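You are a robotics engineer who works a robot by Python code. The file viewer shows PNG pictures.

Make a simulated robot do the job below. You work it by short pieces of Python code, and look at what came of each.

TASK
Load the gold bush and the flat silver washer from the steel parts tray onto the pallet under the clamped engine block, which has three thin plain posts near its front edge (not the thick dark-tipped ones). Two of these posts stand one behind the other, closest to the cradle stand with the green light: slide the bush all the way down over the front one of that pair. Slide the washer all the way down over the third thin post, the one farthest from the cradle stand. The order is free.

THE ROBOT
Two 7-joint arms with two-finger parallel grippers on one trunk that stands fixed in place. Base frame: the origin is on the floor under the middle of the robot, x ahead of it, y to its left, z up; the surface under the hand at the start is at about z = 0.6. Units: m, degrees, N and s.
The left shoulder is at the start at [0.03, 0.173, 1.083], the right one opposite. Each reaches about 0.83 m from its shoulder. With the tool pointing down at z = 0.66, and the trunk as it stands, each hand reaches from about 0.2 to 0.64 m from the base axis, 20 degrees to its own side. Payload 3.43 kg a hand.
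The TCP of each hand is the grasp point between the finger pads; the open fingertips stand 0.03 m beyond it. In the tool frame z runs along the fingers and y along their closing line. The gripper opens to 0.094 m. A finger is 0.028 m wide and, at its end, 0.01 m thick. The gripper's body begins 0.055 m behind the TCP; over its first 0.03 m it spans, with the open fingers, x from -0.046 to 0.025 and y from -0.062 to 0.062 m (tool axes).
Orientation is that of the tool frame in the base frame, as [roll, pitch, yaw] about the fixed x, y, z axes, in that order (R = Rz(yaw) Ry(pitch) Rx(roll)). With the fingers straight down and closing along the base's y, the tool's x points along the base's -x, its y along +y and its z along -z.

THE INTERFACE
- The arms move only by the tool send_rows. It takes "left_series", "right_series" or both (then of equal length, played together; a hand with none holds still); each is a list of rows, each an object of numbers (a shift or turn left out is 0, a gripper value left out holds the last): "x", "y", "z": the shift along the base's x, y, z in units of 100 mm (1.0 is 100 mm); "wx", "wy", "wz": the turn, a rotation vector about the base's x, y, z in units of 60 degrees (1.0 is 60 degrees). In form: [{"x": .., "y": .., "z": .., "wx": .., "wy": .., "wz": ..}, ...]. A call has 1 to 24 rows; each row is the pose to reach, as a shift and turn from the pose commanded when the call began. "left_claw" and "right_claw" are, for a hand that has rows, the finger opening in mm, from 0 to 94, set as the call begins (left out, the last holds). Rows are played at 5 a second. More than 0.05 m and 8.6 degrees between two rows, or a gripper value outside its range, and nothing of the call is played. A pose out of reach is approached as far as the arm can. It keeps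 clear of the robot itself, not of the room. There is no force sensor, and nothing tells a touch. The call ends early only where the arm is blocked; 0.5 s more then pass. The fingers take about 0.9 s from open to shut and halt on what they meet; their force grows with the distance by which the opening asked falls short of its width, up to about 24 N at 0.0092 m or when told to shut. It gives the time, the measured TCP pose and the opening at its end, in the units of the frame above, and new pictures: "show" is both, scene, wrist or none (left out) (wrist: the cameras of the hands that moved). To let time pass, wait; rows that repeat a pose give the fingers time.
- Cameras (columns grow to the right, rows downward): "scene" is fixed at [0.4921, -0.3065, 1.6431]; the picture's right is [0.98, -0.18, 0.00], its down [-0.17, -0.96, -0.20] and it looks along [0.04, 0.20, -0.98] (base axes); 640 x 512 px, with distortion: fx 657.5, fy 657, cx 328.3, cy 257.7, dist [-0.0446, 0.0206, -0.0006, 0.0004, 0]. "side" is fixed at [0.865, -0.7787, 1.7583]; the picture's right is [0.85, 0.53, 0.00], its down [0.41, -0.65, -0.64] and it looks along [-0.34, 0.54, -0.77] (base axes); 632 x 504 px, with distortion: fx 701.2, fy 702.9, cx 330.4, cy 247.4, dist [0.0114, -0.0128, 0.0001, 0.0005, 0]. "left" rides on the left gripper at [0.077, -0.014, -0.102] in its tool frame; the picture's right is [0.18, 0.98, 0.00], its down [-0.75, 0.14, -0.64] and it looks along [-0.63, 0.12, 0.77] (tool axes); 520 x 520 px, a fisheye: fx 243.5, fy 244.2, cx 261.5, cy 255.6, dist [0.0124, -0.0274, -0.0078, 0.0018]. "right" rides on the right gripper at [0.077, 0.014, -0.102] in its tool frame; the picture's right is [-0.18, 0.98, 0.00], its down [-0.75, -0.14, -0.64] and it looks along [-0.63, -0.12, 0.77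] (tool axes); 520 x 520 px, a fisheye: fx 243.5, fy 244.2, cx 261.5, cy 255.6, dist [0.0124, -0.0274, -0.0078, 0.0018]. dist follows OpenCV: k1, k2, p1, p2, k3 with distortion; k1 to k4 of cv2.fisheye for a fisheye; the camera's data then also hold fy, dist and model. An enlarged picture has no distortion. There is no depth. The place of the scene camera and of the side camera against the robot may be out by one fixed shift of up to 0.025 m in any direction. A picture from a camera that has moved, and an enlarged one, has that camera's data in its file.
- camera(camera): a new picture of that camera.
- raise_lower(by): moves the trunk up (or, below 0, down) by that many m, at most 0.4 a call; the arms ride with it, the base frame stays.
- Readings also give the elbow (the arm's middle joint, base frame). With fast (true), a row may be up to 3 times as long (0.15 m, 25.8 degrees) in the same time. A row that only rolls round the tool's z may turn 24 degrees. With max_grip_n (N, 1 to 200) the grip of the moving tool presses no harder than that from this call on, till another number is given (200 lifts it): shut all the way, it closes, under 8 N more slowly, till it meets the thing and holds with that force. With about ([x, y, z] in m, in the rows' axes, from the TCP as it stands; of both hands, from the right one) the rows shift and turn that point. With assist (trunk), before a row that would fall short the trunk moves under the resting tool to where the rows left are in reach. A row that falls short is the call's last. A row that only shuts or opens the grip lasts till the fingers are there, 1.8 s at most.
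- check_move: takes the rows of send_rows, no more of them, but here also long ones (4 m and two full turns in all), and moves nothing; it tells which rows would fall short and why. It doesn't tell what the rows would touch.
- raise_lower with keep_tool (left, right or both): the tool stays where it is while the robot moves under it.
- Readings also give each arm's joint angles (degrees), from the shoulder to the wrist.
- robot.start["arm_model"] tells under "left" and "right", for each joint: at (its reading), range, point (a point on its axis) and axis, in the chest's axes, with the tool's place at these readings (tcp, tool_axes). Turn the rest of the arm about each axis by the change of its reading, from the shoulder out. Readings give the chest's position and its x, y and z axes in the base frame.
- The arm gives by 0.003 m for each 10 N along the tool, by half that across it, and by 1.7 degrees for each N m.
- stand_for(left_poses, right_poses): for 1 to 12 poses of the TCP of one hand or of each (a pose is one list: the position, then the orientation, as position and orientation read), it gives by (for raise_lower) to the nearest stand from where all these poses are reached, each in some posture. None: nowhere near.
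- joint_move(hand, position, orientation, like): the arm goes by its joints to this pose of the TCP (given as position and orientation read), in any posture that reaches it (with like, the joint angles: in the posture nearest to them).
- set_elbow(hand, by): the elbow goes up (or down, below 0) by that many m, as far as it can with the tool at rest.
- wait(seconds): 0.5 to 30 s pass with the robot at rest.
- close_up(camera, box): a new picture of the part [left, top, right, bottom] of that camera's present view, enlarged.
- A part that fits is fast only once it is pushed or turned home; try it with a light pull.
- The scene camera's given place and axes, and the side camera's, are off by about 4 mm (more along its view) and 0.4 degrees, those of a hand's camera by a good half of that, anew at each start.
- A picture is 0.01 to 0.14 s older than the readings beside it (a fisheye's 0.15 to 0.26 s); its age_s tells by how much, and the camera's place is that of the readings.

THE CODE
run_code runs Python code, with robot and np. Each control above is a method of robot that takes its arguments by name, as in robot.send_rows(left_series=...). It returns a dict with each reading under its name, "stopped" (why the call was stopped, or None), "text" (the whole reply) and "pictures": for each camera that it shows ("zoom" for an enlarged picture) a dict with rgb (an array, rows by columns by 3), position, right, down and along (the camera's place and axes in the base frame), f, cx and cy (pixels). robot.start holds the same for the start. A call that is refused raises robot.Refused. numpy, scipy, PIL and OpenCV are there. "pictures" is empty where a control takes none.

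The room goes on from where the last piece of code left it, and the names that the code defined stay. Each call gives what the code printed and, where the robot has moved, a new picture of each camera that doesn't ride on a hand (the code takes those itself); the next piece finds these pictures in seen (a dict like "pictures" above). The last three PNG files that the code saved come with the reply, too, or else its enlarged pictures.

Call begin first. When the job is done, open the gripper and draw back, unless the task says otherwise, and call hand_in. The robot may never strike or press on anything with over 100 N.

Request:
begin()

```text
The code runs in /workdir/runs/start0.
time: 0.0
left_position: [0.4303, -0.0141, 1.0206]
left_orientation: [-179.9, 0.0, 180.0]
left_finger_gap: 0.094
left_joint angles: [-36.1, 35.3, -9.2, 97.1, -14.5, 58.4, 36.9]
left_elbow: [0.2036, 0.1401, 1.3529]
right_position: [0.3691, -0.3756, 1.0685]
right_orientation: [-179.9, 0.0, 180.0]
right_finger_gap: 0.0937
right_joint angles: [21.3, 6.2, 1.2, 103.9, -21.1, 64.3, -11.8]
right_elbow: [0.096, -0.3062, 1.3743]
trunk travel left (down, up): [-0.2, 0.21]
chest position: [0.0002, 0.0002, 1.0835]
chest axes: [[1.0, -0.0002, 0.0], [0.0002, 1.0, 0.0], [0.0, 0.0, 1.0]]
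at 0 s; pictures: scene, side
```

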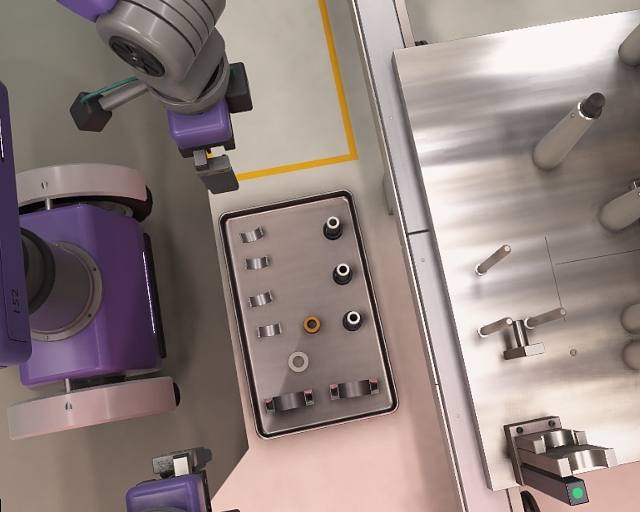

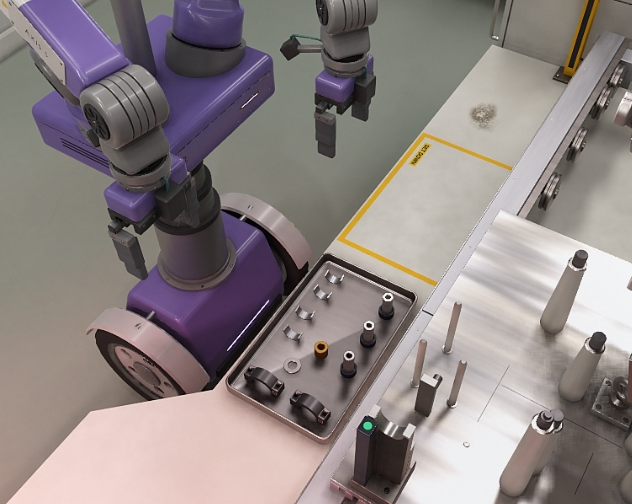

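```python
import json
print({k:v for k,v in robot.start.items() if k not in ('pictures',)})
print({k:{kk:vv for kk,vv in v.items() if kk!='rgb'} for k,v in robot.start['pictures'].items()})
r=robot.close_up(camera='scene',box=[440,220,600,380])
r=robot.close_up(camera='scene',box=[260,290,380,390])
r=robot.close_up(camera='side',box=[370,280,510,440])
print(r['pictures']['zoom']['rgb'].shape)
```

```text
{'stopped': None, 'text': 'time: 0.0\nleft_position: [0.4303, -0.0141, 1.0206]\nleft_orientation: [-179.9, 0.0, 180.0]\nleft_finger_gap: 0.094\nleft_joint angles: [-36.1, 35.3, -9.2, 97.1, -14.5, 58.4, 36.9]\nleft_elbow: [0.2036, 0.1401, 1.3529]\nright_position: [0.3691, -0.3756, 1.0685]\nright_orientation: [-179.9, 0.0, 180.0]\nright_finger_gap: 0.0937\nright_joint angles: [21.3, 6.2, 1.2, 103.9, -21.1, 64.3, -11.8]\nright_elbow: [0.096, -0.3062, 1.3743]\ntrunk travel left (down, up): [-0.2, 0.21]\nchest position: [0.0002, 0.0002, 1.0835]\nchest axes: [[1.0, -0.0002, 0.0], [0.0002, 1.0, 0.0], [0.0, 0.0, 1.0]]', 'time': 0.0, 'left_position': [0.4303, -0.0141, 1.0206], 'left_orientation': [-179.9, 0.0, 180.0], 'left_finger_gap': 0.094, 'left_joint angles': [-36.1, 35.3, -9.2, 97.1, -14.5, 58.4, 36.9], 'left_elbow': [0.2036, 0.1401, 1.3529], 'right_position': [0.3691, -0.3756, 1.0685], 'right_orientation': [-179.9, 0.0, 180.0], 'right_finger_gap': 0.0937, 'right_joint angles': [21.3, 6.2, 1.2, 103.9, -21.1, 64.3, -11.8], 'right_elbow': [0.096, -0.3062, 1.3743], 'trunk travel left (down, up)': [-0.2, 0.21], 'chest position': [0.0002, 0.0002, 1.0835], 'chest axes': [[1.0, -0.0002, 0.0], [0.0002, 1.0, 0.0], [0.0, 0.0, 1.0]], 'arm_model': {'left': {'at': [-36.13, 35.31, -9.18, 97.15, -14.49, 58.4, 36.92], 'range': [[-129.0, 129.0], [-84.0, 118.0], [-147.0, 147.0], [2.0, 147.0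], [-164.0, 164.0], [-115.0, 115.0], [-172.0, 172.0]], 'point': [[0.03, 0.1192, -0.1485], [0.03, 0.1734, 0.0], [0.0752, 0.1695, 0.0854], [0.2069, 0.1419, 0.27], [0.2915, 0.0895, 0.2494], [0.4293, -0.0141, 0.1433], [0.4293, -0.0141, 0.0733]], 'axis': [[0.0, 0.3429, 0.9394], [0.5897, 0.7587, -0.2769], [-0.4669, 0.0404, -0.8834], [0.477, 0.8527, -0.2131], [-0.6808, 0.5118, 0.524], [0.601, 0.7993, 0.0], [0.0, 0.0, 1.0]], 'slides': [False, False, False, False, False, False, False], 'tcp': [0.4293, -0.0141, -0.0617], 'tool_axes': [[-1.0, 0.0002, 0.0], [0.0002, 1.0, 0.0], [0.0, 0.0, -1.0]]}, 'right': {'at': [21.29, 6.2, 1.23, 103.89, -21.07, 64.27, -11.81], 'range': [[-129.0, 129.0], [-84.0, 118.0], [-147.0, 147.0], [2.0, 147.0], [-164.0, 164.0], [-115.0, 115.0], [-172.0, 172.0]], 'point': [[0.03, -0.1192, -0.1485], [0.03, -0.1734, 0.0], [0.0397, -0.21, 0.089], [0.0956, -0.3053, 0.289], [0.191, -0.3382, 0.2776], [0.3696, -0.3755, 0.1901], [0.3697, -0.3755, 0.1201]], 'axis': [[0.0, 0.3429, -0.9394], [0.3631, 0.8753, 0.3195], [0.1006, -0.3777, 0.9204], [0.3431, 0.8816, 0.3243], [0.8825, -0.1842, -0.4328], [0.2044, 0.9789, 0.0002], [0.0015, -0.0001, -1.0]], 'slides': [False, False, False, False, False, False, False], 'tcp': [0.3699, -0.3755, -0.0149], 'tool_axes': [[-1.0, -0.0002, -0.0015], [-0.0002, 1.0, -0.0001], [0.0015, -0.0001, -1.0]]}}}
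{'scene': {'position': array([ 0.4921, -0.3065,  1.6431]), 'right': array([ 0.984 , -0.1779,  0.    ]), 'down': array([-0.1743, -0.964 , -0.2007]), 'along': array([ 0.0357,  0.1975, -0.9796]), 'f': 657.5, 'cx': 328.3, 'cy': 257.7, 'fy': 657.0, 'dist': array([-0.0446,  0.0206, -0.0006,  0.0004,  0.    ]), 'model': 'radial', 'age_s': 0.084}, 'right': {'position': array([ 0.2937, -0.3624,  1.1713]), 'right': array([0.1855, 0.9826, 0.001 ]), 'down': array([ 0.7524, -0.1427,  0.643 ]), 'along': array([ 0.6321, -0.1184, -0.7659]), 'f': 243.5, 'cx': 261.5, 'cy': 255.6, 'fy': 244.2, 'dist': array([ 0.0124, -0.0274, -0.0078,  0.0018]), 'model': 'fisheye', 'age_s': 0.175}, 'left': {'position': array([ 0.3533, -0.0289,  1.123 ]), 'right': array([-1.829e-01,  9.831e-01,  3.000e-04]), 'down': array([0.7536, 0.14  , 0.6423]), 'along': array([ 0.6314,  0.1177, -0.7665]), 'f': 243.5, 'cx': 261.5, 'cy': 255.6, 'fy': 244.2, 'dist': array([ 0.0124, -0.0274, -0.0078,  0.0018]), 'model': 'fisheye', 'age_s': 0.2}, 'side': {'position': array([ 0.865 , -0.7787,  1.7583]), 'right': array([0.8497, 0.5272, 0.    ]), 'down': array([ 0.4059, -0.6542, -0.6381]), 'along': array([-0.3364,  0.5422, -0.7699]), 'f': 701.2, 'cx': 330.4, 'cy': 247.4, 'fy': 702.9, 'dist': array([ 0.0114, -0.0128,  0.0001,  0.0005,  0.    ]), 'model': 'radial', 'age_s': 0.088}}
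(504, 632, 3)
at 0 s; pictures: 002_zoom.png, 003_zoom.png, 004_zoom.png
```

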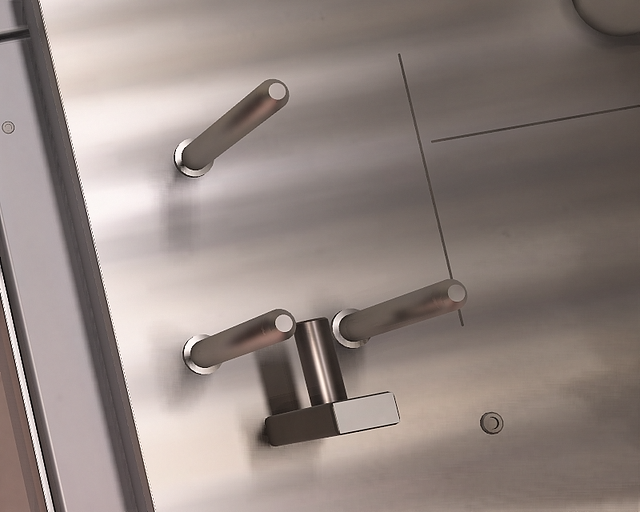

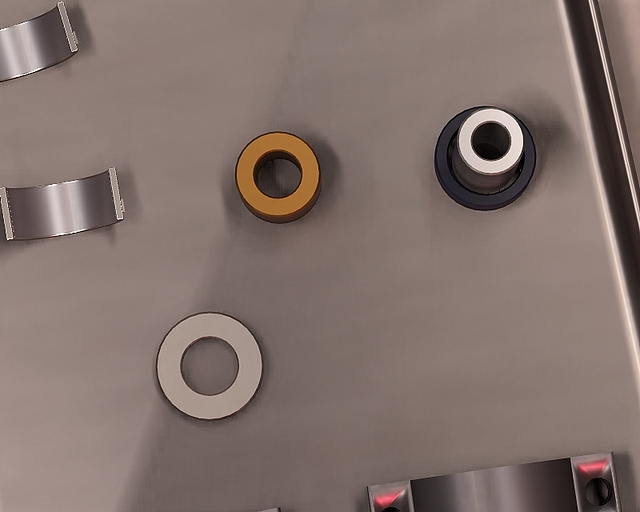

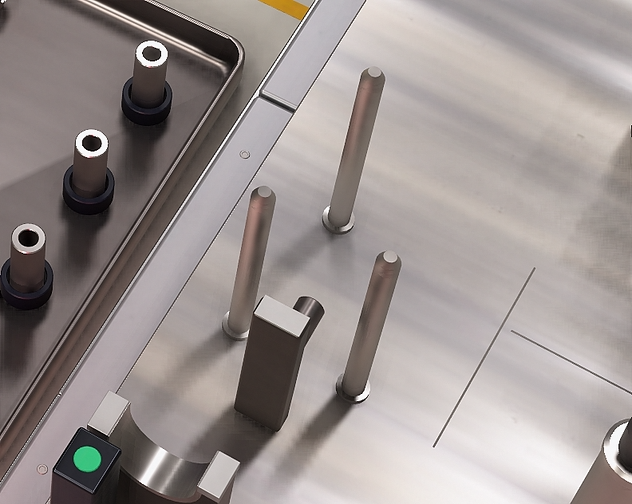

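```python
import cv2
from PIL import Image
from scipy.spatial.transform import Rotation as Rot
def ray(p,u,v):
    K=np.array([[p['f'],0,p['cx']],[0,p.get('fy',p['f']),p['cy']],[0,0,1.]])
    pt=np.array([[[u,v]]],float)
    if p.get('model')=='fisheye':
        n=cv2.fisheye.undistortPoints(pt,K,np.array(p['dist'],float))[0,0]
    elif p.get('dist') is not None:
        n=cv2.undistortPoints(pt,K,np.array(p['dist'],float))[0,0]
    else: n=np.array([(u-K[0,2])/K[0,0],(v-K[1,2])/K[1,1]])
    d=n[0]*np.array(p['right'])+n[1]*np.array(p['down'])+np.array(p['along'])
    return np.array(p['position']),d/np.linalg.norm(d)
def proj(p,X):
    X=np.atleast_2d(np.array(X,float))-np.array(p['position'])
    c=np.stack([X@p['right'],X@p['down'],X@p['along']],1)
    K=np.array([[p['f'],0,p['cx']],[0,p.get('fy',p['f']),p['cy']],[0,0,1.]])
    if p.get('model')=='fisheye':
        return cv2.fisheye.projectPoints(c.reshape(-1,1,3),np.zeros(3),np.zeros(3),K,np.array(p['dist'],float))[0].reshape(-1,2)
    d=np.array(p['dist'],float) if p.get('dist') is not None else np.zeros(5)
    return cv2.projectPoints(c,np.zeros(3),np.zeros(3),K,d)[0].reshape(-1,2)
def tri(rays):
    A=np.zeros((3,3));b=np.zeros(3)
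    for o,d in rays:
        M=np.eye(3)-np.outer(d,d);A+=M;b+=M@o
    X=np.linalg.solve(A,b)
    return X,[float(np.linalg.norm(np.cross(X-o,d))) for o,d in rays]
def onz(r,z):
    o,d=r;return o+d*(z-o[2])/d[2]
def save(p,name):
    Image.fromarray(p['rgb'] if isinstance(p,dict) else p).save(name)
np.set_printoptions(precision=4,suppress=True)
z1=robot.close_up(camera='scene',box=[440,220,600,380])['pictures']['zoom']
z2=robot.close_up(camera='scene',box=[260,290,380,390])['pictures']['zoom']
z3=robot.close_up(camera='side',box=[370,280,510,440])['pictures']['zoom']
z4=robot.close_up(camera='side',box=[260,310,360,400])['pictures']['zoom']
print({k:v for k,v in z1.items() if k!='rgb'})
for n,a,b in [('far tip',(277,91),(375,72)),('front tip',(285,323),(264,191)),('rear tip',(457,293),(390,257)),('far base',(193,158),(338,219)),('front base',(202,354),(238,325)),('rear base',(351,327),(353,388))]:
    print(n,tri([ray(z1,*a),ray(z3,*b)]))
save(z4,'a.png')
save(robot.camera(camera='left')['pictures']['left'],'b.png')
save(robot.camera(camera='right')['pictures']['right'],'c.png')
```

```text
{'position': array([ 0.4921, -0.3065,  1.6431]), 'right': array([ 0.984 , -0.1779,  0.    ]), 'down': array([-0.1743, -0.964 , -0.2007]), 'along': array([ 0.0357,  0.1975, -0.9796]), 'f': 2085.6, 'cx': -291.8, 'cy': 120.2, 'age_s': 0.084}
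far tip (array([ 0.715 , -0.1883,  0.9331]), [0.0001029310850880566, 0.00010293108508816196])
front tip (array([ 0.7001, -0.2676,  0.9277]), [0.0003271018530691161, 0.0003271018530691247])
rear tip (array([ 0.7611, -0.2681,  0.9268]), [0.0004322343849313182, 0.0004322343849312349])
far base (array([ 0.7145, -0.1885,  0.8063]), [2.7055013874674688e-05, 2.7055013874470472e-05])
front base (array([ 0.6998, -0.2672,  0.8067]), [0.0003292573238185079, 0.0003292573238187224])
rear base (array([ 0.7612, -0.2674,  0.8056]), [0.0005950288636522905, 0.0005950288636521592])
at 0 s; pictures: a.png, b.png, c.png
```

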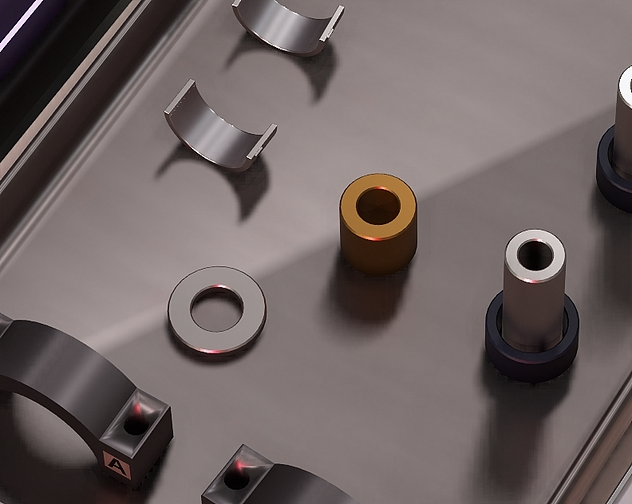

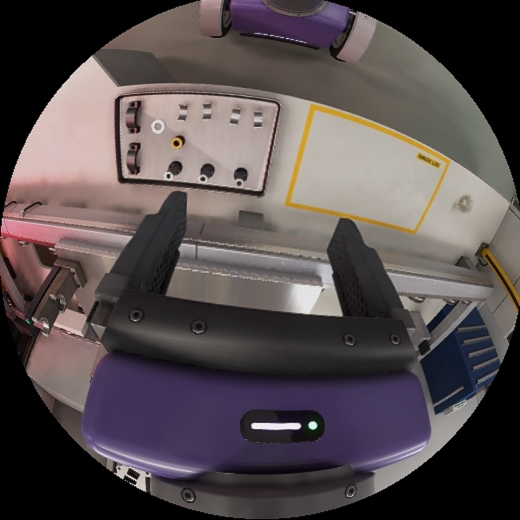

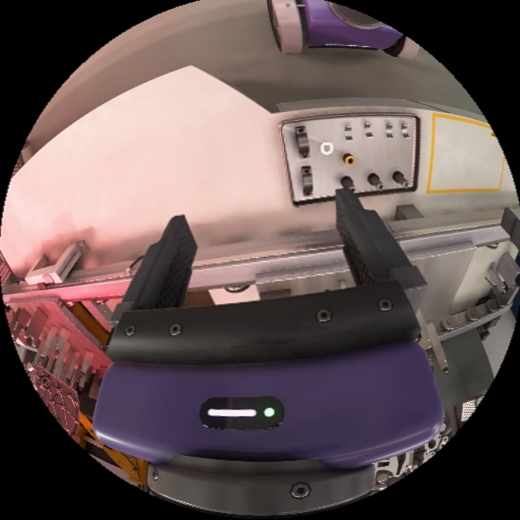

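```python
print('bush top',tri([ray(z2,277.5,174),ray(z4,378.5,206)]))
print('washer top',tri([ray(z2,209.5,365.5),ray(z4,217,309)]))
B,_=tri([ray(z2,277.5,174),ray(z4,378.5,206)])
W,_=tri([ray(z2,209.5,365.5),ray(z4,217,309)])
for n,X,pts in [('bush out',B,[(235,174),(320,174)]),('bush in',B,[(253,174),(302,174)]),('w out',W,[(157,365),(262,365)]),('w in',W,[(181,365),(238,365)])]:
    a,b=[onz(ray(z2,*p),X[2]) for p in pts];print(n,np.linalg.norm(a-b))
for n,X,pts in [('bush out',B,[(340,206),(417,206)]),('bush in',B,[(356,206),(401,206)]),('w out',W,[(168,309),(266,309)]),('w in',W,[(190,309),(244,309)])]:
    a,b=[onz(ray(z4,*p),X[2]) for p in pts];print(n,np.linalg.norm(a-b))
za=robot.close_up(camera='side',box=[305,333,337,365])['pictures']['zoom'];save(za,'a.png')
zb=robot.close_up(camera='side',box=[276,350,308,382])['pictures']['zoom'];save(zb,'b.png')
zc=robot.close_up(camera='side',box=[400,320,480,420])['pictures']['zoom'];save(zc,'c.png')
```

```text
bush top (array([ 0.4856, -0.2008,  0.6352]), [0.0005003246403278316, 0.0005003246403279061])
washer top (array([ 0.455 , -0.2524,  0.616 ]), [0.00031750286283050707, 0.0003175028628305097])
bush out 0.02554731362646621
bush in 0.01472727491408048
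w out 0.03179677067810236
w in 0.017261104082398452
bush out 0.025505427546866802
bush in 0.01490576934557158
w out 0.03238912721690178
w in 0.017847070099109096
at 0 s; pictures: a.png, b.png, c.png
```

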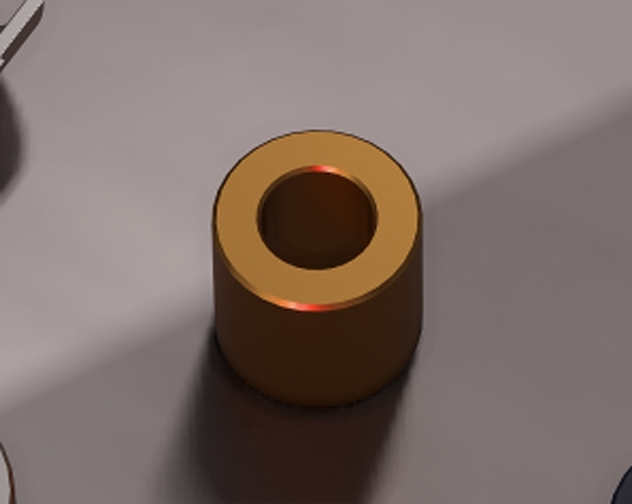

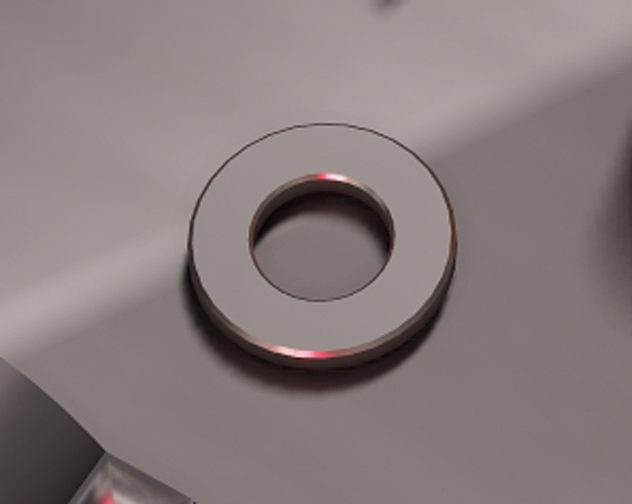

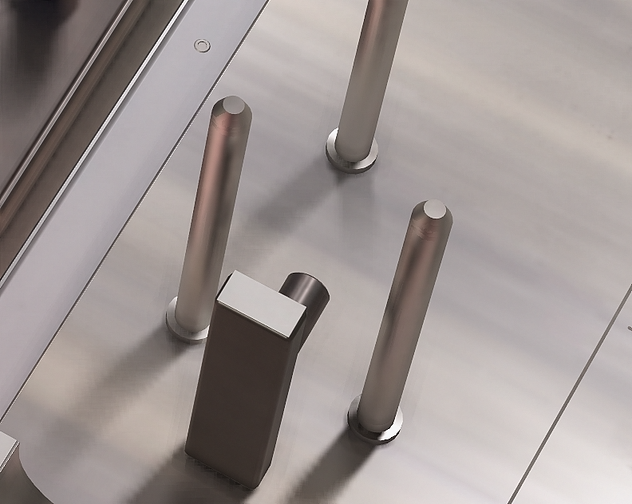

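```python
zs=robot.close_up(camera='scene',box=[440,220,600,380])['pictures']['zoom']
# bracket top corners: scene z1 / side zc
for a,b in [((333,403),(235,271)),((393,391),(307,307)),((399,422),(290,339)),((339,434),(217,301))]:
    print('bracket',tri([ray(z1,*a),ray(zc,*b)]))
print('pin end',tri([ray(z1,312,320),ray(zc,306,282)]))
S=robot.start['pictures']['scene'];D=robot.start['pictures']['side']
print('green',tri([ray(S,577,492),ray(D,368,426)]))
print('sleeve',tri([ray(S,353,318),ray(D,348,356)]))
print('tray corners',[onz(ray(S,*p),0.63) for p in [(219,213),(352,190),(399,410),(260,439)]])
print('table edge',[onz(ray(S,*p),0.607) for p in [(211,200),(247,447)]])
print('pallet edge',[onz(ray(S,*p),0.804) for p in [(393,52),(492,489)]])
print('rail',tri([ray(z1,8,127),ray(z3,245,154)]))
def Rt(th,yaw=0):
    return Rot.from_euler('z',yaw,degrees=True)*Rot.from_euler('y',-th,degrees=True)*Rot.from_matrix(np.diag([-1.,1,-1]))
def eul(R): return list(R.as_euler('xyz',degrees=True))
for th in (35,40,45):
    R=Rt(th);zz=R.apply([0,0,1])
    poses=[list(np.array(p)-0.02*zz)+eul(R) for p in [(0.455,-0.252,0.62),(0.486,-0.2,0.625),(0.70,-0.267,0.96),(0.70,-0.267,0.82),(0.715,-0.188,0.96),(0.715,-0.188,0.815)]]
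    print(th,robot.stand_for(right_poses=[[float(v) for v in p] for p in poses])['text'])
```

```text
bracket (array([ 0.719 , -0.2967,  0.8976]), [0.0003348116398971282, 0.00033481163989712684])
bracket (array([ 0.7409, -0.2964,  0.898 ]), [0.0004069414663692585, 0.000406941466369195])
bracket (array([ 0.7409, -0.3073,  0.8969]), [0.00011488918900717882, 0.00011488918900713911])
bracket (array([ 0.7189, -0.3076,  0.8972]), [0.00010016237674877257, 0.00010016237674892876])
pin end (array([ 0.7312, -0.2648,  0.8549]), [0.0009370113366106937, 0.0009370113366106848])
green (array([ 0.7097, -0.4432,  0.9859]), [0.0005492061986820778, 0.0005492061986822224])
sleeve (array([ 0.5474, -0.2064,  0.6649]), [0.0002822025345302993, 0.0002822025345303052])
tray corners [array([0.3702, 0.0006, 0.63  ]), array([0.5863, 0.0004, 0.63  ]), array([ 0.5921, -0.3518,  0.63  ]), array([ 0.3793, -0.3565,  0.63  ])]
table edge [array([0.3576, 0.0318, 0.607 ]), array([ 0.3553, -0.3659,  0.607 ])]
pallet edge [array([0.6639, 0.1356, 0.804 ]), array([ 0.6683, -0.4577,  0.804 ])]
rail (array([ 0.6495, -0.156 ,  0.7701]), [0.00021842675719374116, 0.00021842675719387387])
35 by: 0.0
40 by: 0.0
45 by: 0.0
at 0 s; pictures: scene, side, 014_zoom.png
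```

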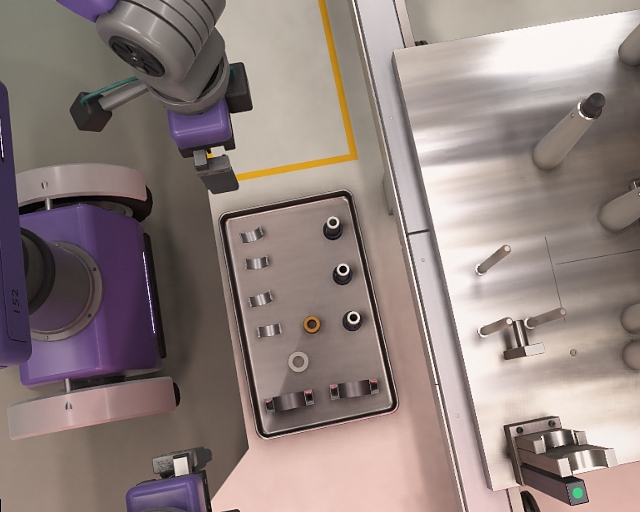

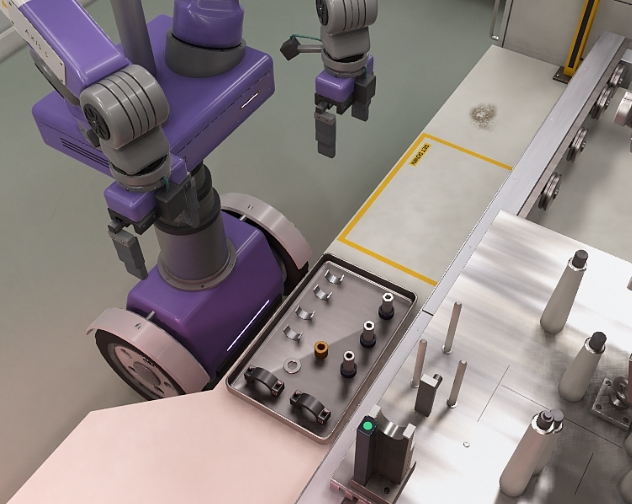

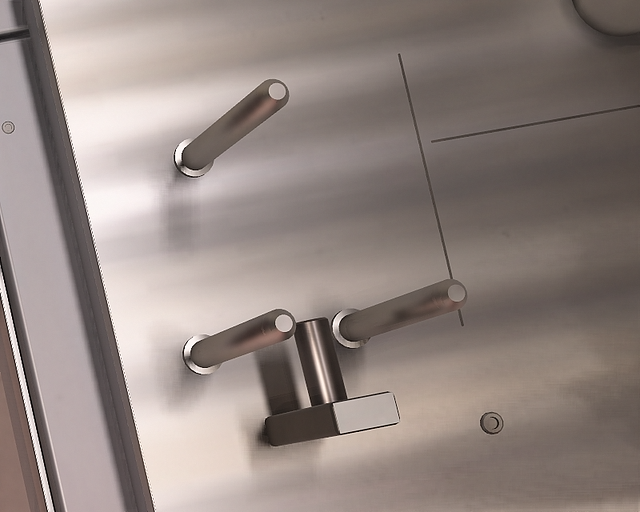

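```python
cmd={'right':[np.array([0.3695,-0.3755,1.0685]),Rt(0)],'left':[np.array([0.430,-0.0141,1.021]),Rt(0)]}
last={}
def rows_to(h,p,R,step=0.03,astep=6,hold=1):
    p0,R0=cmd[h]
    dp=np.array(p,float)-p0; rv=(R*R0.inv()).as_rotvec(degrees=True)
    n=int(max(1,np.ceil(np.linalg.norm(dp)/step),np.ceil(np.linalg.norm(rv)/astep)))
    return dp,rv,n
def mkrow(d,w):
    return dict(x=float(d[0]*10),y=float(d[1]*10),z=float(d[2]*10),wx=float(w[0]/60),wy=float(w[1]/60),wz=float(w[2]/60))
def move(h,p=None,R=None,claw=None,step=0.025,astep=5,hold=1,verbose=True,**kw):
    global last
    p=cmd[h][0].copy() if p is None else np.array(p,float)
    R=cmd[h][1] if R is None else R
    while True:
        dp,rv,n=rows_to(h,p,R,step,astep)
        m=min(n,24-hold)
        rows=[mkrow(dp*i/n,rv*i/n) for i in range(1,m+1)]
        rows+= [rows[-1]]*hold
        a={h+'_series':rows}
        if claw is not None: a[h+'_claw']=float(claw)
        r=robot.send_rows(**a,**kw); last=r
        cmd[h]=[cmd[h][0]+dp*m/n,Rot.from_rotvec(rv*m/n,degrees=True)*cmd[h][1]]
        if r['stopped']:
            print('STOPPED',r['text']);break
        if m==n:break
    if verbose:
        Rm=Rot.from_euler('xyz',r[h+'_orientation'],degrees=True)
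        print(h,'t',r['time'],'cmd',cmd[h][0],'meas',r[h+'_position'],'err mm',(np.array(r[h+'_position'])-cmd[h][0])*1000,'rot err',(Rm*cmd[h][1].inv()).as_rotvec(degrees=True).round(2),'gap',r[h+'_finger_gap'],'j',r[h+'_joint angles'],'chest',r['chest position'])
    return r
def chk(h,p,R):
    dp,rv,n=rows_to(h,p,R,0.04,8)
    return robot.check_move(**{h+'_series':[mkrow(dp*i/n,rv*i/n) for i in range(1,n+1)]})['text']
def zoomat(cam,X,half=25,name=None,base=None):
    p=base if base is not None else (S if cam=='scene' else D)
    u,v=proj(p,X)[0]
    H,Wd=p['rgb'].shape[:2]
    hx=half*Wd/H
    box=[int(round(max(0,u-hx))),int(round(max(0,v-half))),int(round(min(Wd,u+hx))),int(round(min(H,v+half)))]
    z=robot.close_up(camera=cam,box=box)['pictures']['zoom']
    if name: save(z,name)
    return z
print(chk('right',[0.48,-0.24,0.85],Rt(40)))
r=move('right',[0.48,-0.24,0.85],Rt(40),claw=40)
print(r['text'])
za=zoomat('scene',[0.48,-0.24,0.85],50,'a.png')
zb=zoomat('side',[0.48,-0.24,0.85],50,'b.png')
save(robot.camera(camera='right')['pictures']['right'],'c.png')
```

```text
every row is in reach
right t 3.0 cmd [ 0.48 -0.24  0.85] meas [0.4811, -0.2394, 0.8512] err mm [1.1 0.6 1.2] rot err [-0.   0.1  0.3] gap 0.0403 j [-23.0, 49.5, -45.1, 128.4, -27.1, -35.7, 24.1] chest [-0.0001, 0.0, 1.0837]
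time: 3.0
left_position: [0.43, -0.0142, 1.0208]
left_orientation: [-179.9, 0.0, 180.0]
left_finger_gap: 0.094
left_joint angles: [-36.1, 35.3, -9.2, 97.2, -14.5, 58.4, 36.9]
left_elbow: [0.2036, 0.1401, 1.3529]
right_position: [0.4811, -0.2394, 0.8512]
right_orientation: [180.0, 39.9, -179.7]
right_finger_gap: 0.0403
right_joint angles: [-23.0, 49.5, -45.1, 128.4, -27.1, -35.7, 24.1]
right_elbow: [0.2791, -0.1634, 1.2867]
right joints allow a turn about the tool's z of: [320.0, -90.0]
trunk travel left (down, up): [-0.2, 0.21]
chest position: [-0.0001, 0.0, 1.0837]
chest axes: [[1.0, 0.0, 0.0003], [0.0, 1.0, 0.0002], [-0.0003, -0.0002, 1.0]]
at 3 s; pictures: scene, side, a.png, b.png, c.png
```

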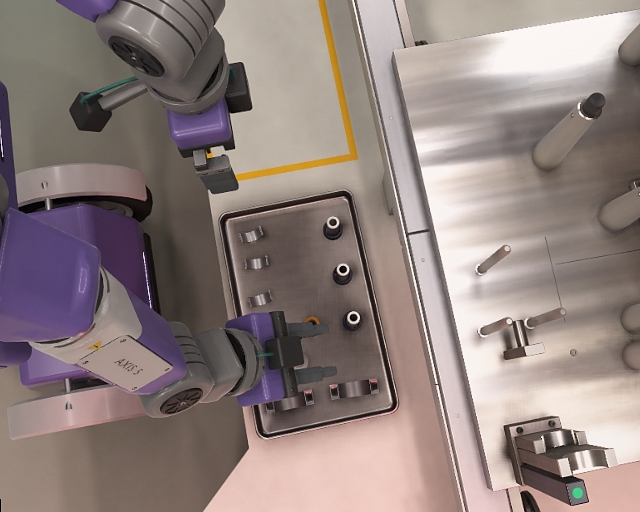

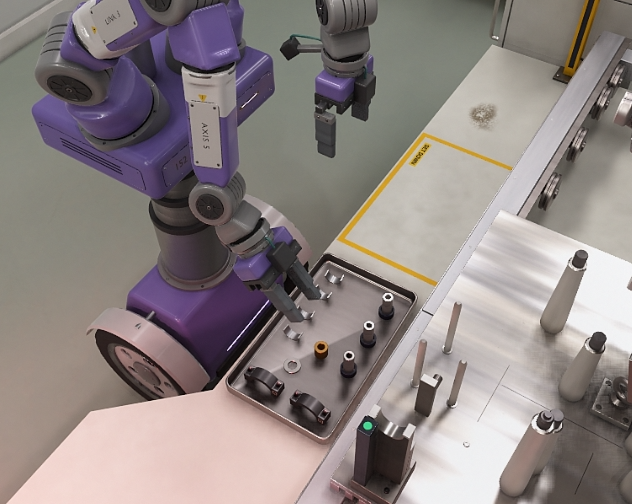

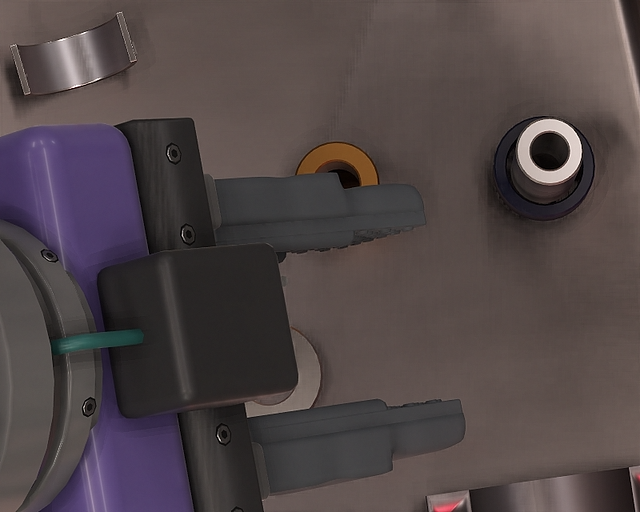

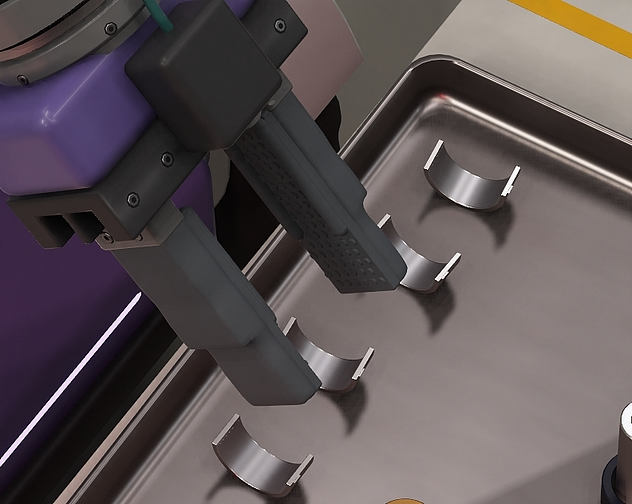

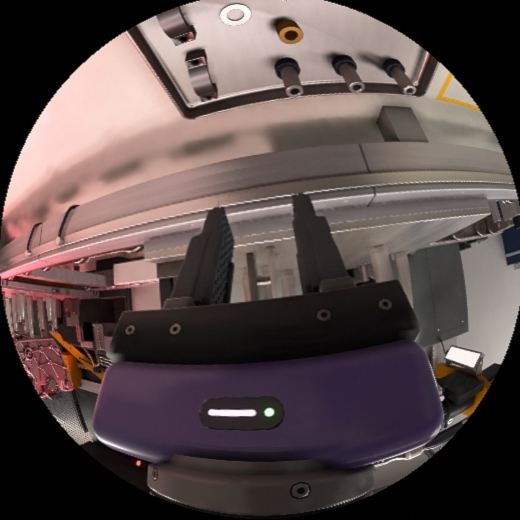

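```python
def toolpose(h,r=None):
    r=r or last
    return np.array(r[h+'_position']),Rot.from_euler('xyz',r[h+'_orientation'],degrees=True)
p,R=toolpose('right')
tip=p+R.apply([0,0,0.02])
za=zoomat('scene',tip,32,'a.png')
zb=zoomat('side',tip,28,'b.png')
zc_=robot.close_up(camera='right',box=[190,170,350,330])['pictures']['zoom'];save(zc_,'c.png')
for z in (za,zb,zc_):
    print([proj(z,p+R.apply([sx*0.014,sy*0.02,0.03]))[0].round(0) for sy in (-1,1) for sx in (-1,1)])
```

```text
[array([454., 362.]), array([317., 395.]), array([406., 105.]), array([271., 143.])]
[array([338., 374.]), array([239., 378.]), array([458., 215.]), array([358., 223.])]
[array([159., 233.]), array([124., 121.]), array([338., 206.]), array([325.,  87.])]
at 3 s; pictures: a.png, b.png, c.png
```

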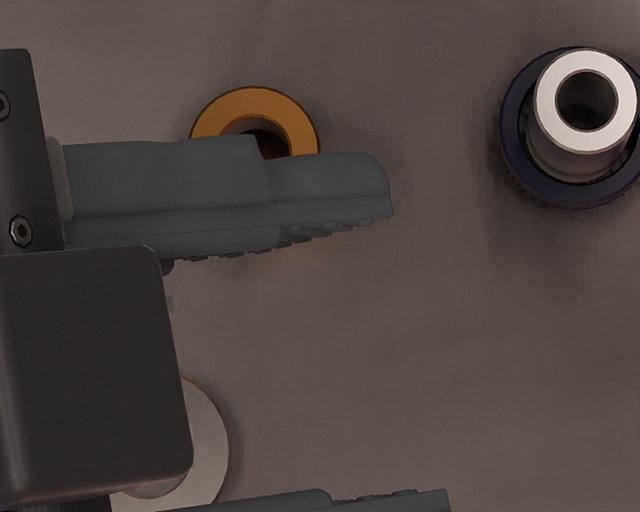

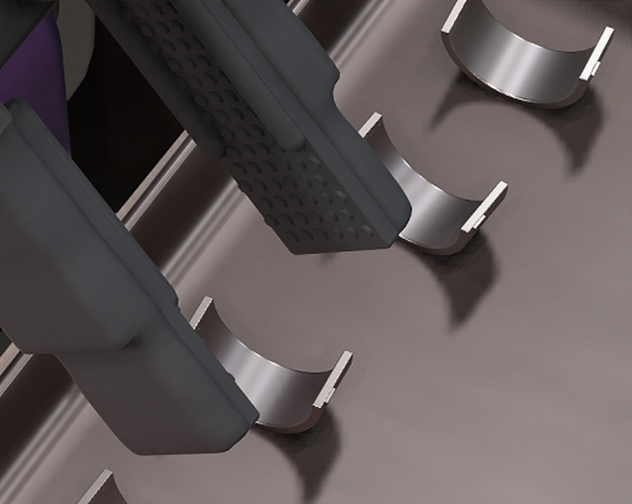

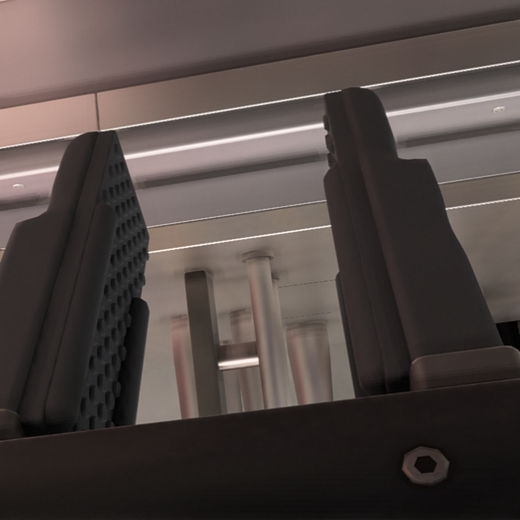

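```python
for a,b,sy in [((393,215),(391,247),1),((447,490),(259,420),-1)]:
    X,e=tri([ray(za,*a),ray(zb,*b)]);T=p+R.apply([-0.014,sy*0.02,0.03]);print(X,e,'true',T,'true-app',T-X)
print('hand cam pos',zc_['position'], R.inv().apply(zc_['position']-p))
off=np.array([0.0045,0.016,0.0])
for n,X in [('front base',(0.6998,-0.2672,0.8067)),('far base',(0.7145,-0.1885,0.8063)),('rear base',(0.7612,-0.2674,0.8056))]:
    print(n,proj(zc_,np.array(X)+off))
```

```text
[ 0.5064 -0.2356  0.8434] [0.0006867457755118724, 0.0006867457755117189] true [ 0.511  -0.2192  0.8372] true-app [ 0.0045  0.0164 -0.0062]
[ 0.5067 -0.278   0.8427] [0.0002299280584863359, 0.0002299280584865143] true [ 0.5112 -0.2592  0.8372] true-app [ 0.0045  0.0187 -0.0056]
hand cam pos [ 0.3561 -0.2264  0.8787] [ 0.0782  0.0137 -0.1012]
front base [[260.6973 260.2984]]
far base [[420.4394 242.572 ]]
rear base [[270.4609 279.0032]]
at 3 s; pictures: none, as the robot has not moved
```

```python
off=np.array([0.0045,0.0175,-0.006])
print(B+off,W+off)
R45=Rt(45)
tgt=np.array([B[0]+off[0]-0.016,B[1]+off[1],0.70])
print(chk('right',tgt,R45))
r=move('right',tgt,R45,claw=46)
p,R=toolpose('right')
c=(p+R.apply([0,0,0.025])-off+B)/2
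za=zoomat('scene',c,36,'a.png')
zb=zoomat('side',c,42,'b.png')
hc=robot.camera(camera='right')['pictures']['right'];save(hc,'c.png')
for z in (za,zb):
    print([proj(z,p-off+R.apply([sx*0.014,sy*0.023,0.03]))[0].round(0) for sy in (-1,1) for sx in (-1,1)])
print(proj(hc,[B+off,W+off]))
```

```text
[ 0.4901 -0.1833  0.6292] [ 0.4595 -0.2349  0.61  ]
every row is in reach
right t 4.9 cmd [ 0.4741 -0.1833  0.7   ] meas [0.4726, -0.1827, 0.7002] err mm [-1.469   0.6138  0.2   ] rot err [ 0.07 -0.2   0.07] gap 0.0463 j [-18.4, 81.1, -35.0, 117.5, -4.0, -56.7, 20.0] chest [-0.0009, 0.0013, 1.0844]
[array([405., 335.]), array([311., 360.]), array([365., 113.]), array([273., 143.])]
[array([312., 268.]), array([258., 274.]), array([393., 157.]), array([338., 165.])]
[[254.2259 143.8492]
 [164.1659 116.3736]]
at 5 s; pictures: scene, side, a.png, b.png, c.png
```

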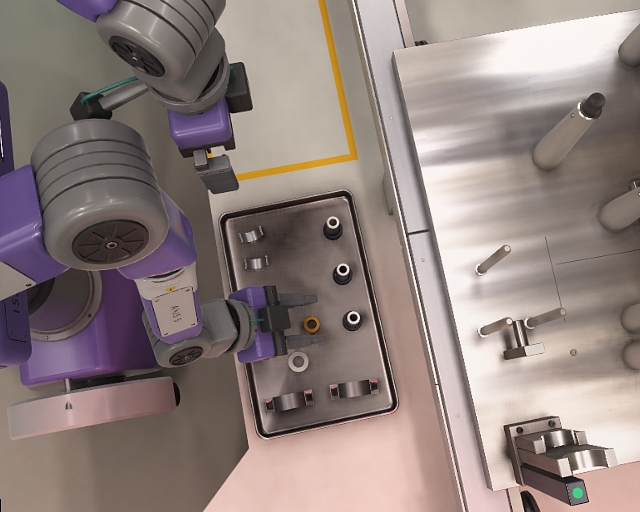

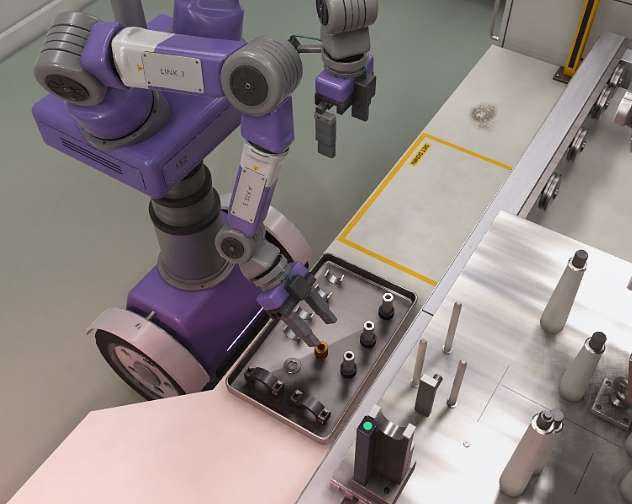

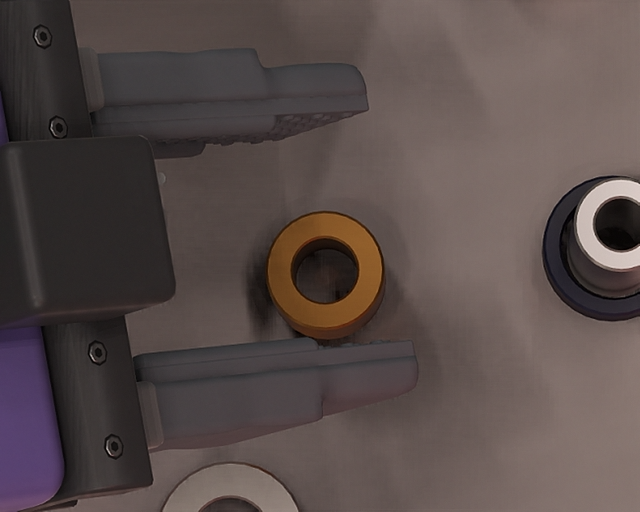

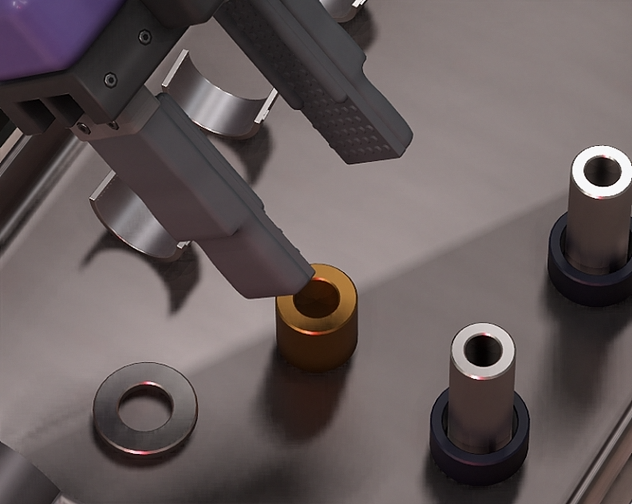

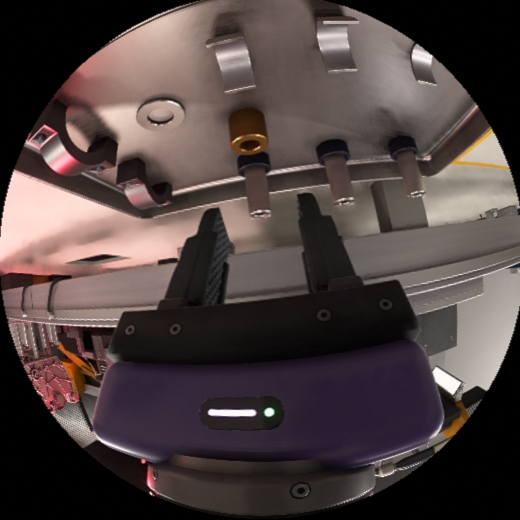

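```python
Xs=[]
for a,b,sy in [((368,110),(398,157),1),((413,342),(314,273),-1)]:
    X,e=tri([ray(za,*a),ray(zb,*b)]);T=p+R.apply([-0.014,sy*0.02315,0.03]);print(X,e,'true',T,'true-app',T-X);Xs.append(X)
Bt,e=tri([ray(za,325,269),ray(zb,316.5,298)]);print(Bt,e)
print('mid fingers app',np.mean(Xs,0),'bush rel',Bt-np.mean(Xs,0))
# bush height from side view: bottom front edge vs top front edge
o,d=ray(zb,316.5,371); dirh=-d.copy();dirh[2]=0;dirh/=np.linalg.norm(dirh)
X,e=tri([(o,d),(Bt+dirh*0.0125,np.array([0,0,1.]))]);print('bush bottom',X,e)
hz=robot.close_up(camera='right',box=[120,70,340,290])['pictures']['zoom'];save(hz,'c.png')
print(proj(hz,[B+off,W+off]));print([proj(hz,p+R.apply([sx*0.014,sy*0.02315,0.03]))[0].round(0) for sy in (-1,1) for sx in (-1,1)])
```

```text
[ 0.5002 -0.1764  0.695 ] [0.0003147627930914055, 0.00031476279309137296] true [ 0.5037 -0.1595  0.689 ] true-app [ 0.0035  0.0169 -0.0059]
[ 0.5008 -0.2248  0.6956] [0.00020159222620948336, 0.0002015922262094512] true [ 0.5038 -0.2058  0.689 ] true-app [ 0.0029  0.019  -0.0066]
[ 0.4855 -0.2006  0.635 ] [0.00033542234822793454, 0.0003354223482279831]
mid fingers app [ 0.5005 -0.2006  0.6953] bush rel [-0.015  -0.     -0.0602]
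bush bottom [ 0.4924 -0.2111  0.612 ] [5.908366844451925e-05, 5.9083668444440326e-05]
[[338.548  264.9177]
 [163.1698 189.1559]]
[array([309., 430.]), array([290., 370.]), array([421., 413.]), array([416., 348.])]
at 5 s; pictures: c.png
```

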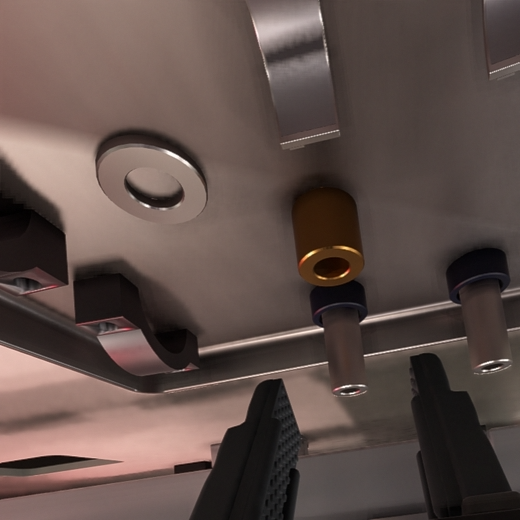

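```python
off=np.array([0.0027,0.018,-0.0068])
t=cmd['right'][0].copy();t[2]=0.655
r=move('right',t,step=0.012)
p,R=toolpose('right')
za=zoomat('scene',B,36,'a.png')
zb=zoomat('side',B+[-0.05,0,0.02],75,'b.png')
hc=robot.camera(camera='right')['pictures']['right'];save(hc,'c.png')
```

```text
right t 6.1 cmd [ 0.4741 -0.1833  0.655 ] meas [0.4752, -0.184, 0.6553] err mm [ 1.131  -0.6862  0.3   ] rot err [-0.  -0.3 -0.1] gap 0.0463 j [-13.3, 87.2, -32.0, 110.0, -2.1, -57.1, 16.8] chest [-0.0002, -0.0006, 1.0854]
at 6 s; pictures: scene, side, a.png, b.png, c.png
```

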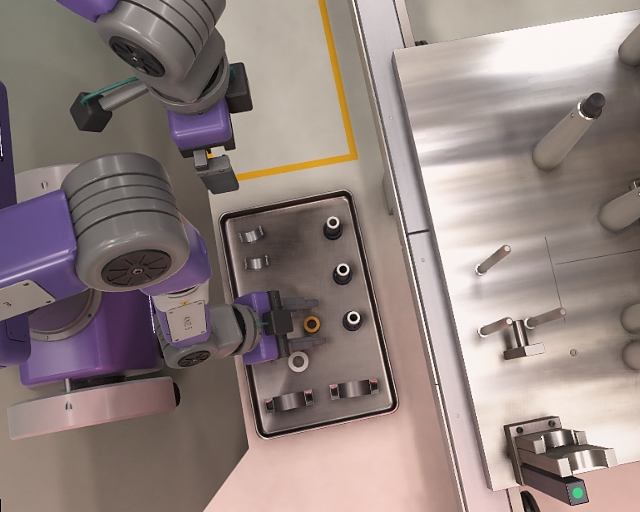

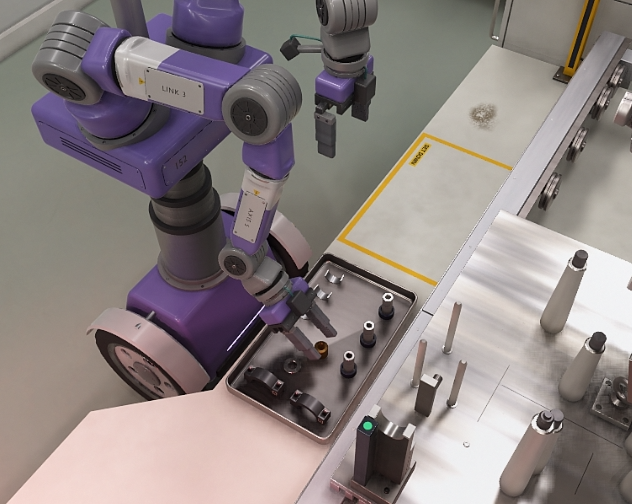

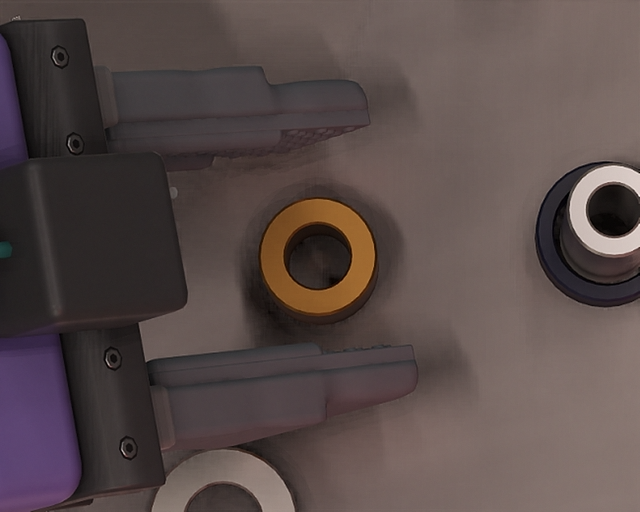

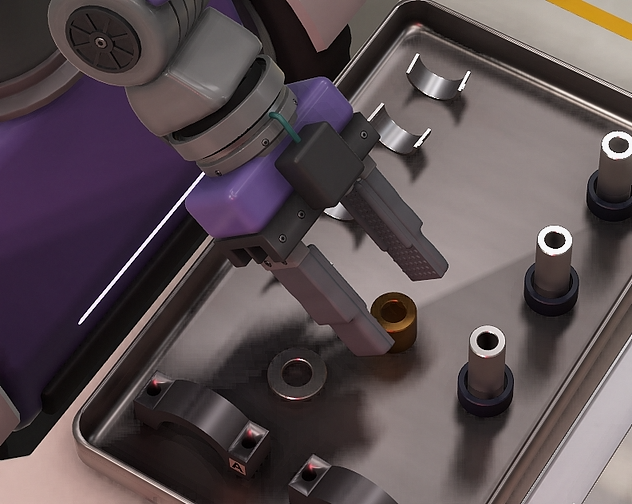

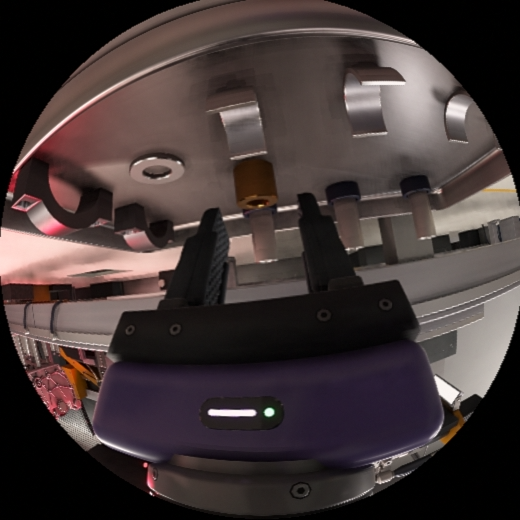

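```python
t=cmd['right'][0].copy();t[2]=0.639;t[1]+=0.0003
r=move('right',t,step=0.006,claw=38)
za=zoomat('scene',B,36,'a.png')
zb=zoomat('side',B,42,'b.png')
hz=robot.close_up(camera='right',box=[190,140,350,300])['pictures']['zoom'];save(hz,'c.png')
```

```text
right t 7.0 cmd [ 0.4741 -0.183   0.639 ] meas [0.474, -0.183, 0.6385] err mm [-0.069   0.0138 -0.5   ] rot err [0.07 0.   0.07] gap 0.0382 j [-12.0, 89.8, -31.6, 107.3, -1.5, -57.1, 16.5] chest [-0.0002, -0.0005, 1.0855]
at 7 s; pictures: scene, side, a.png, b.png, c.png
```

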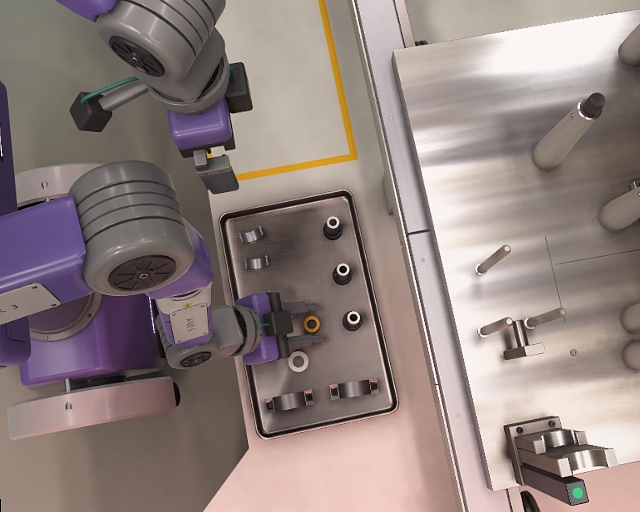

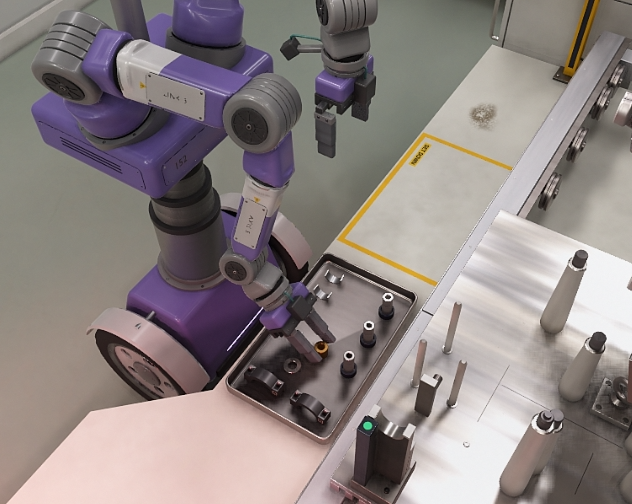

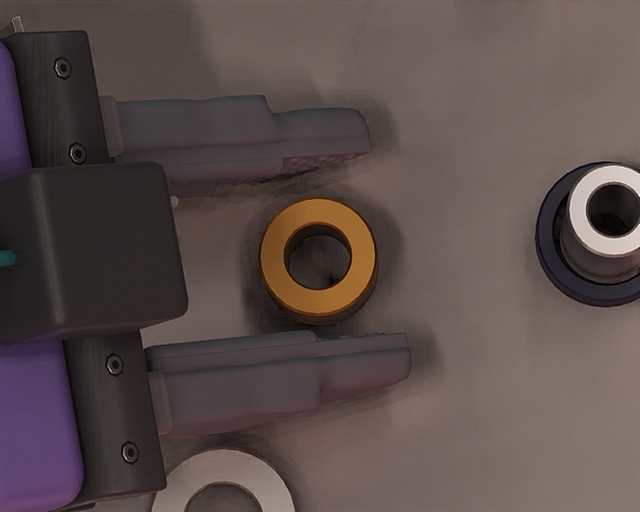

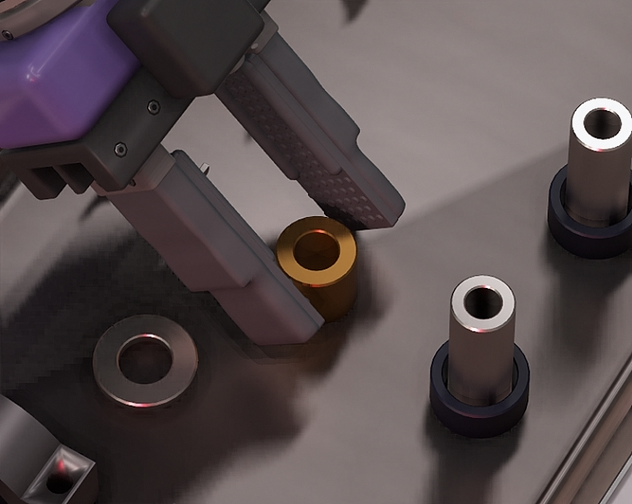

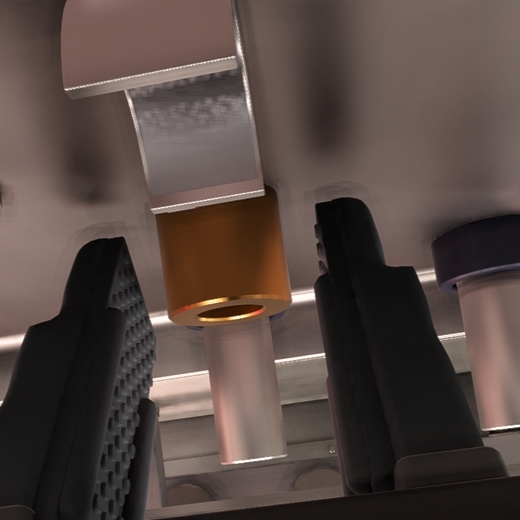

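```python
r=move('right',claw=0,hold=6,max_grip_n=20)
pg,Rg=toolpose('right')
hz0=robot.close_up(camera='right',box=[190,140,350,300])['pictures']['zoom']
t=cmd['right'][0].copy();t[2]+=0.03
r=move('right',t,step=0.008)
za=zoomat('scene',B+[0,0,0.03],36,'a.png')
zb=zoomat('side',B+[0,0,0.03],42,'b.png')
hz=robot.close_up(camera='right',box=[190,140,350,300])['pictures']['zoom'];save(np.hstack([hz0['rgb'],hz['rgb']]),'c.png')
```

```text
right t 9.2 cmd [ 0.4741 -0.183   0.639 ] meas [0.4738, -0.183, 0.6384] err mm [-0.269   0.0138 -0.6   ] rot err [ 0.07 -0.   -0.03] gap 0.0251 j [-12.0, 89.8, -31.6, 107.3, -1.5, -57.2, 16.5] chest [-0.0002, -0.0005, 1.0855]
right t 10.4 cmd [ 0.4741 -0.183   0.669 ] meas [0.4742, -0.1826, 0.6686] err mm [ 0.131   0.4138 -0.4   ] rot err [0.07 0.   0.07] gap 0.0251 j [-13.8, 84.9, -32.0, 112.3, -2.5, -57.0, 16.4] chest [-0.0002, -0.0005, 1.0855]
at 10 s; pictures: scene, side, a.png, b.png, c.png
```

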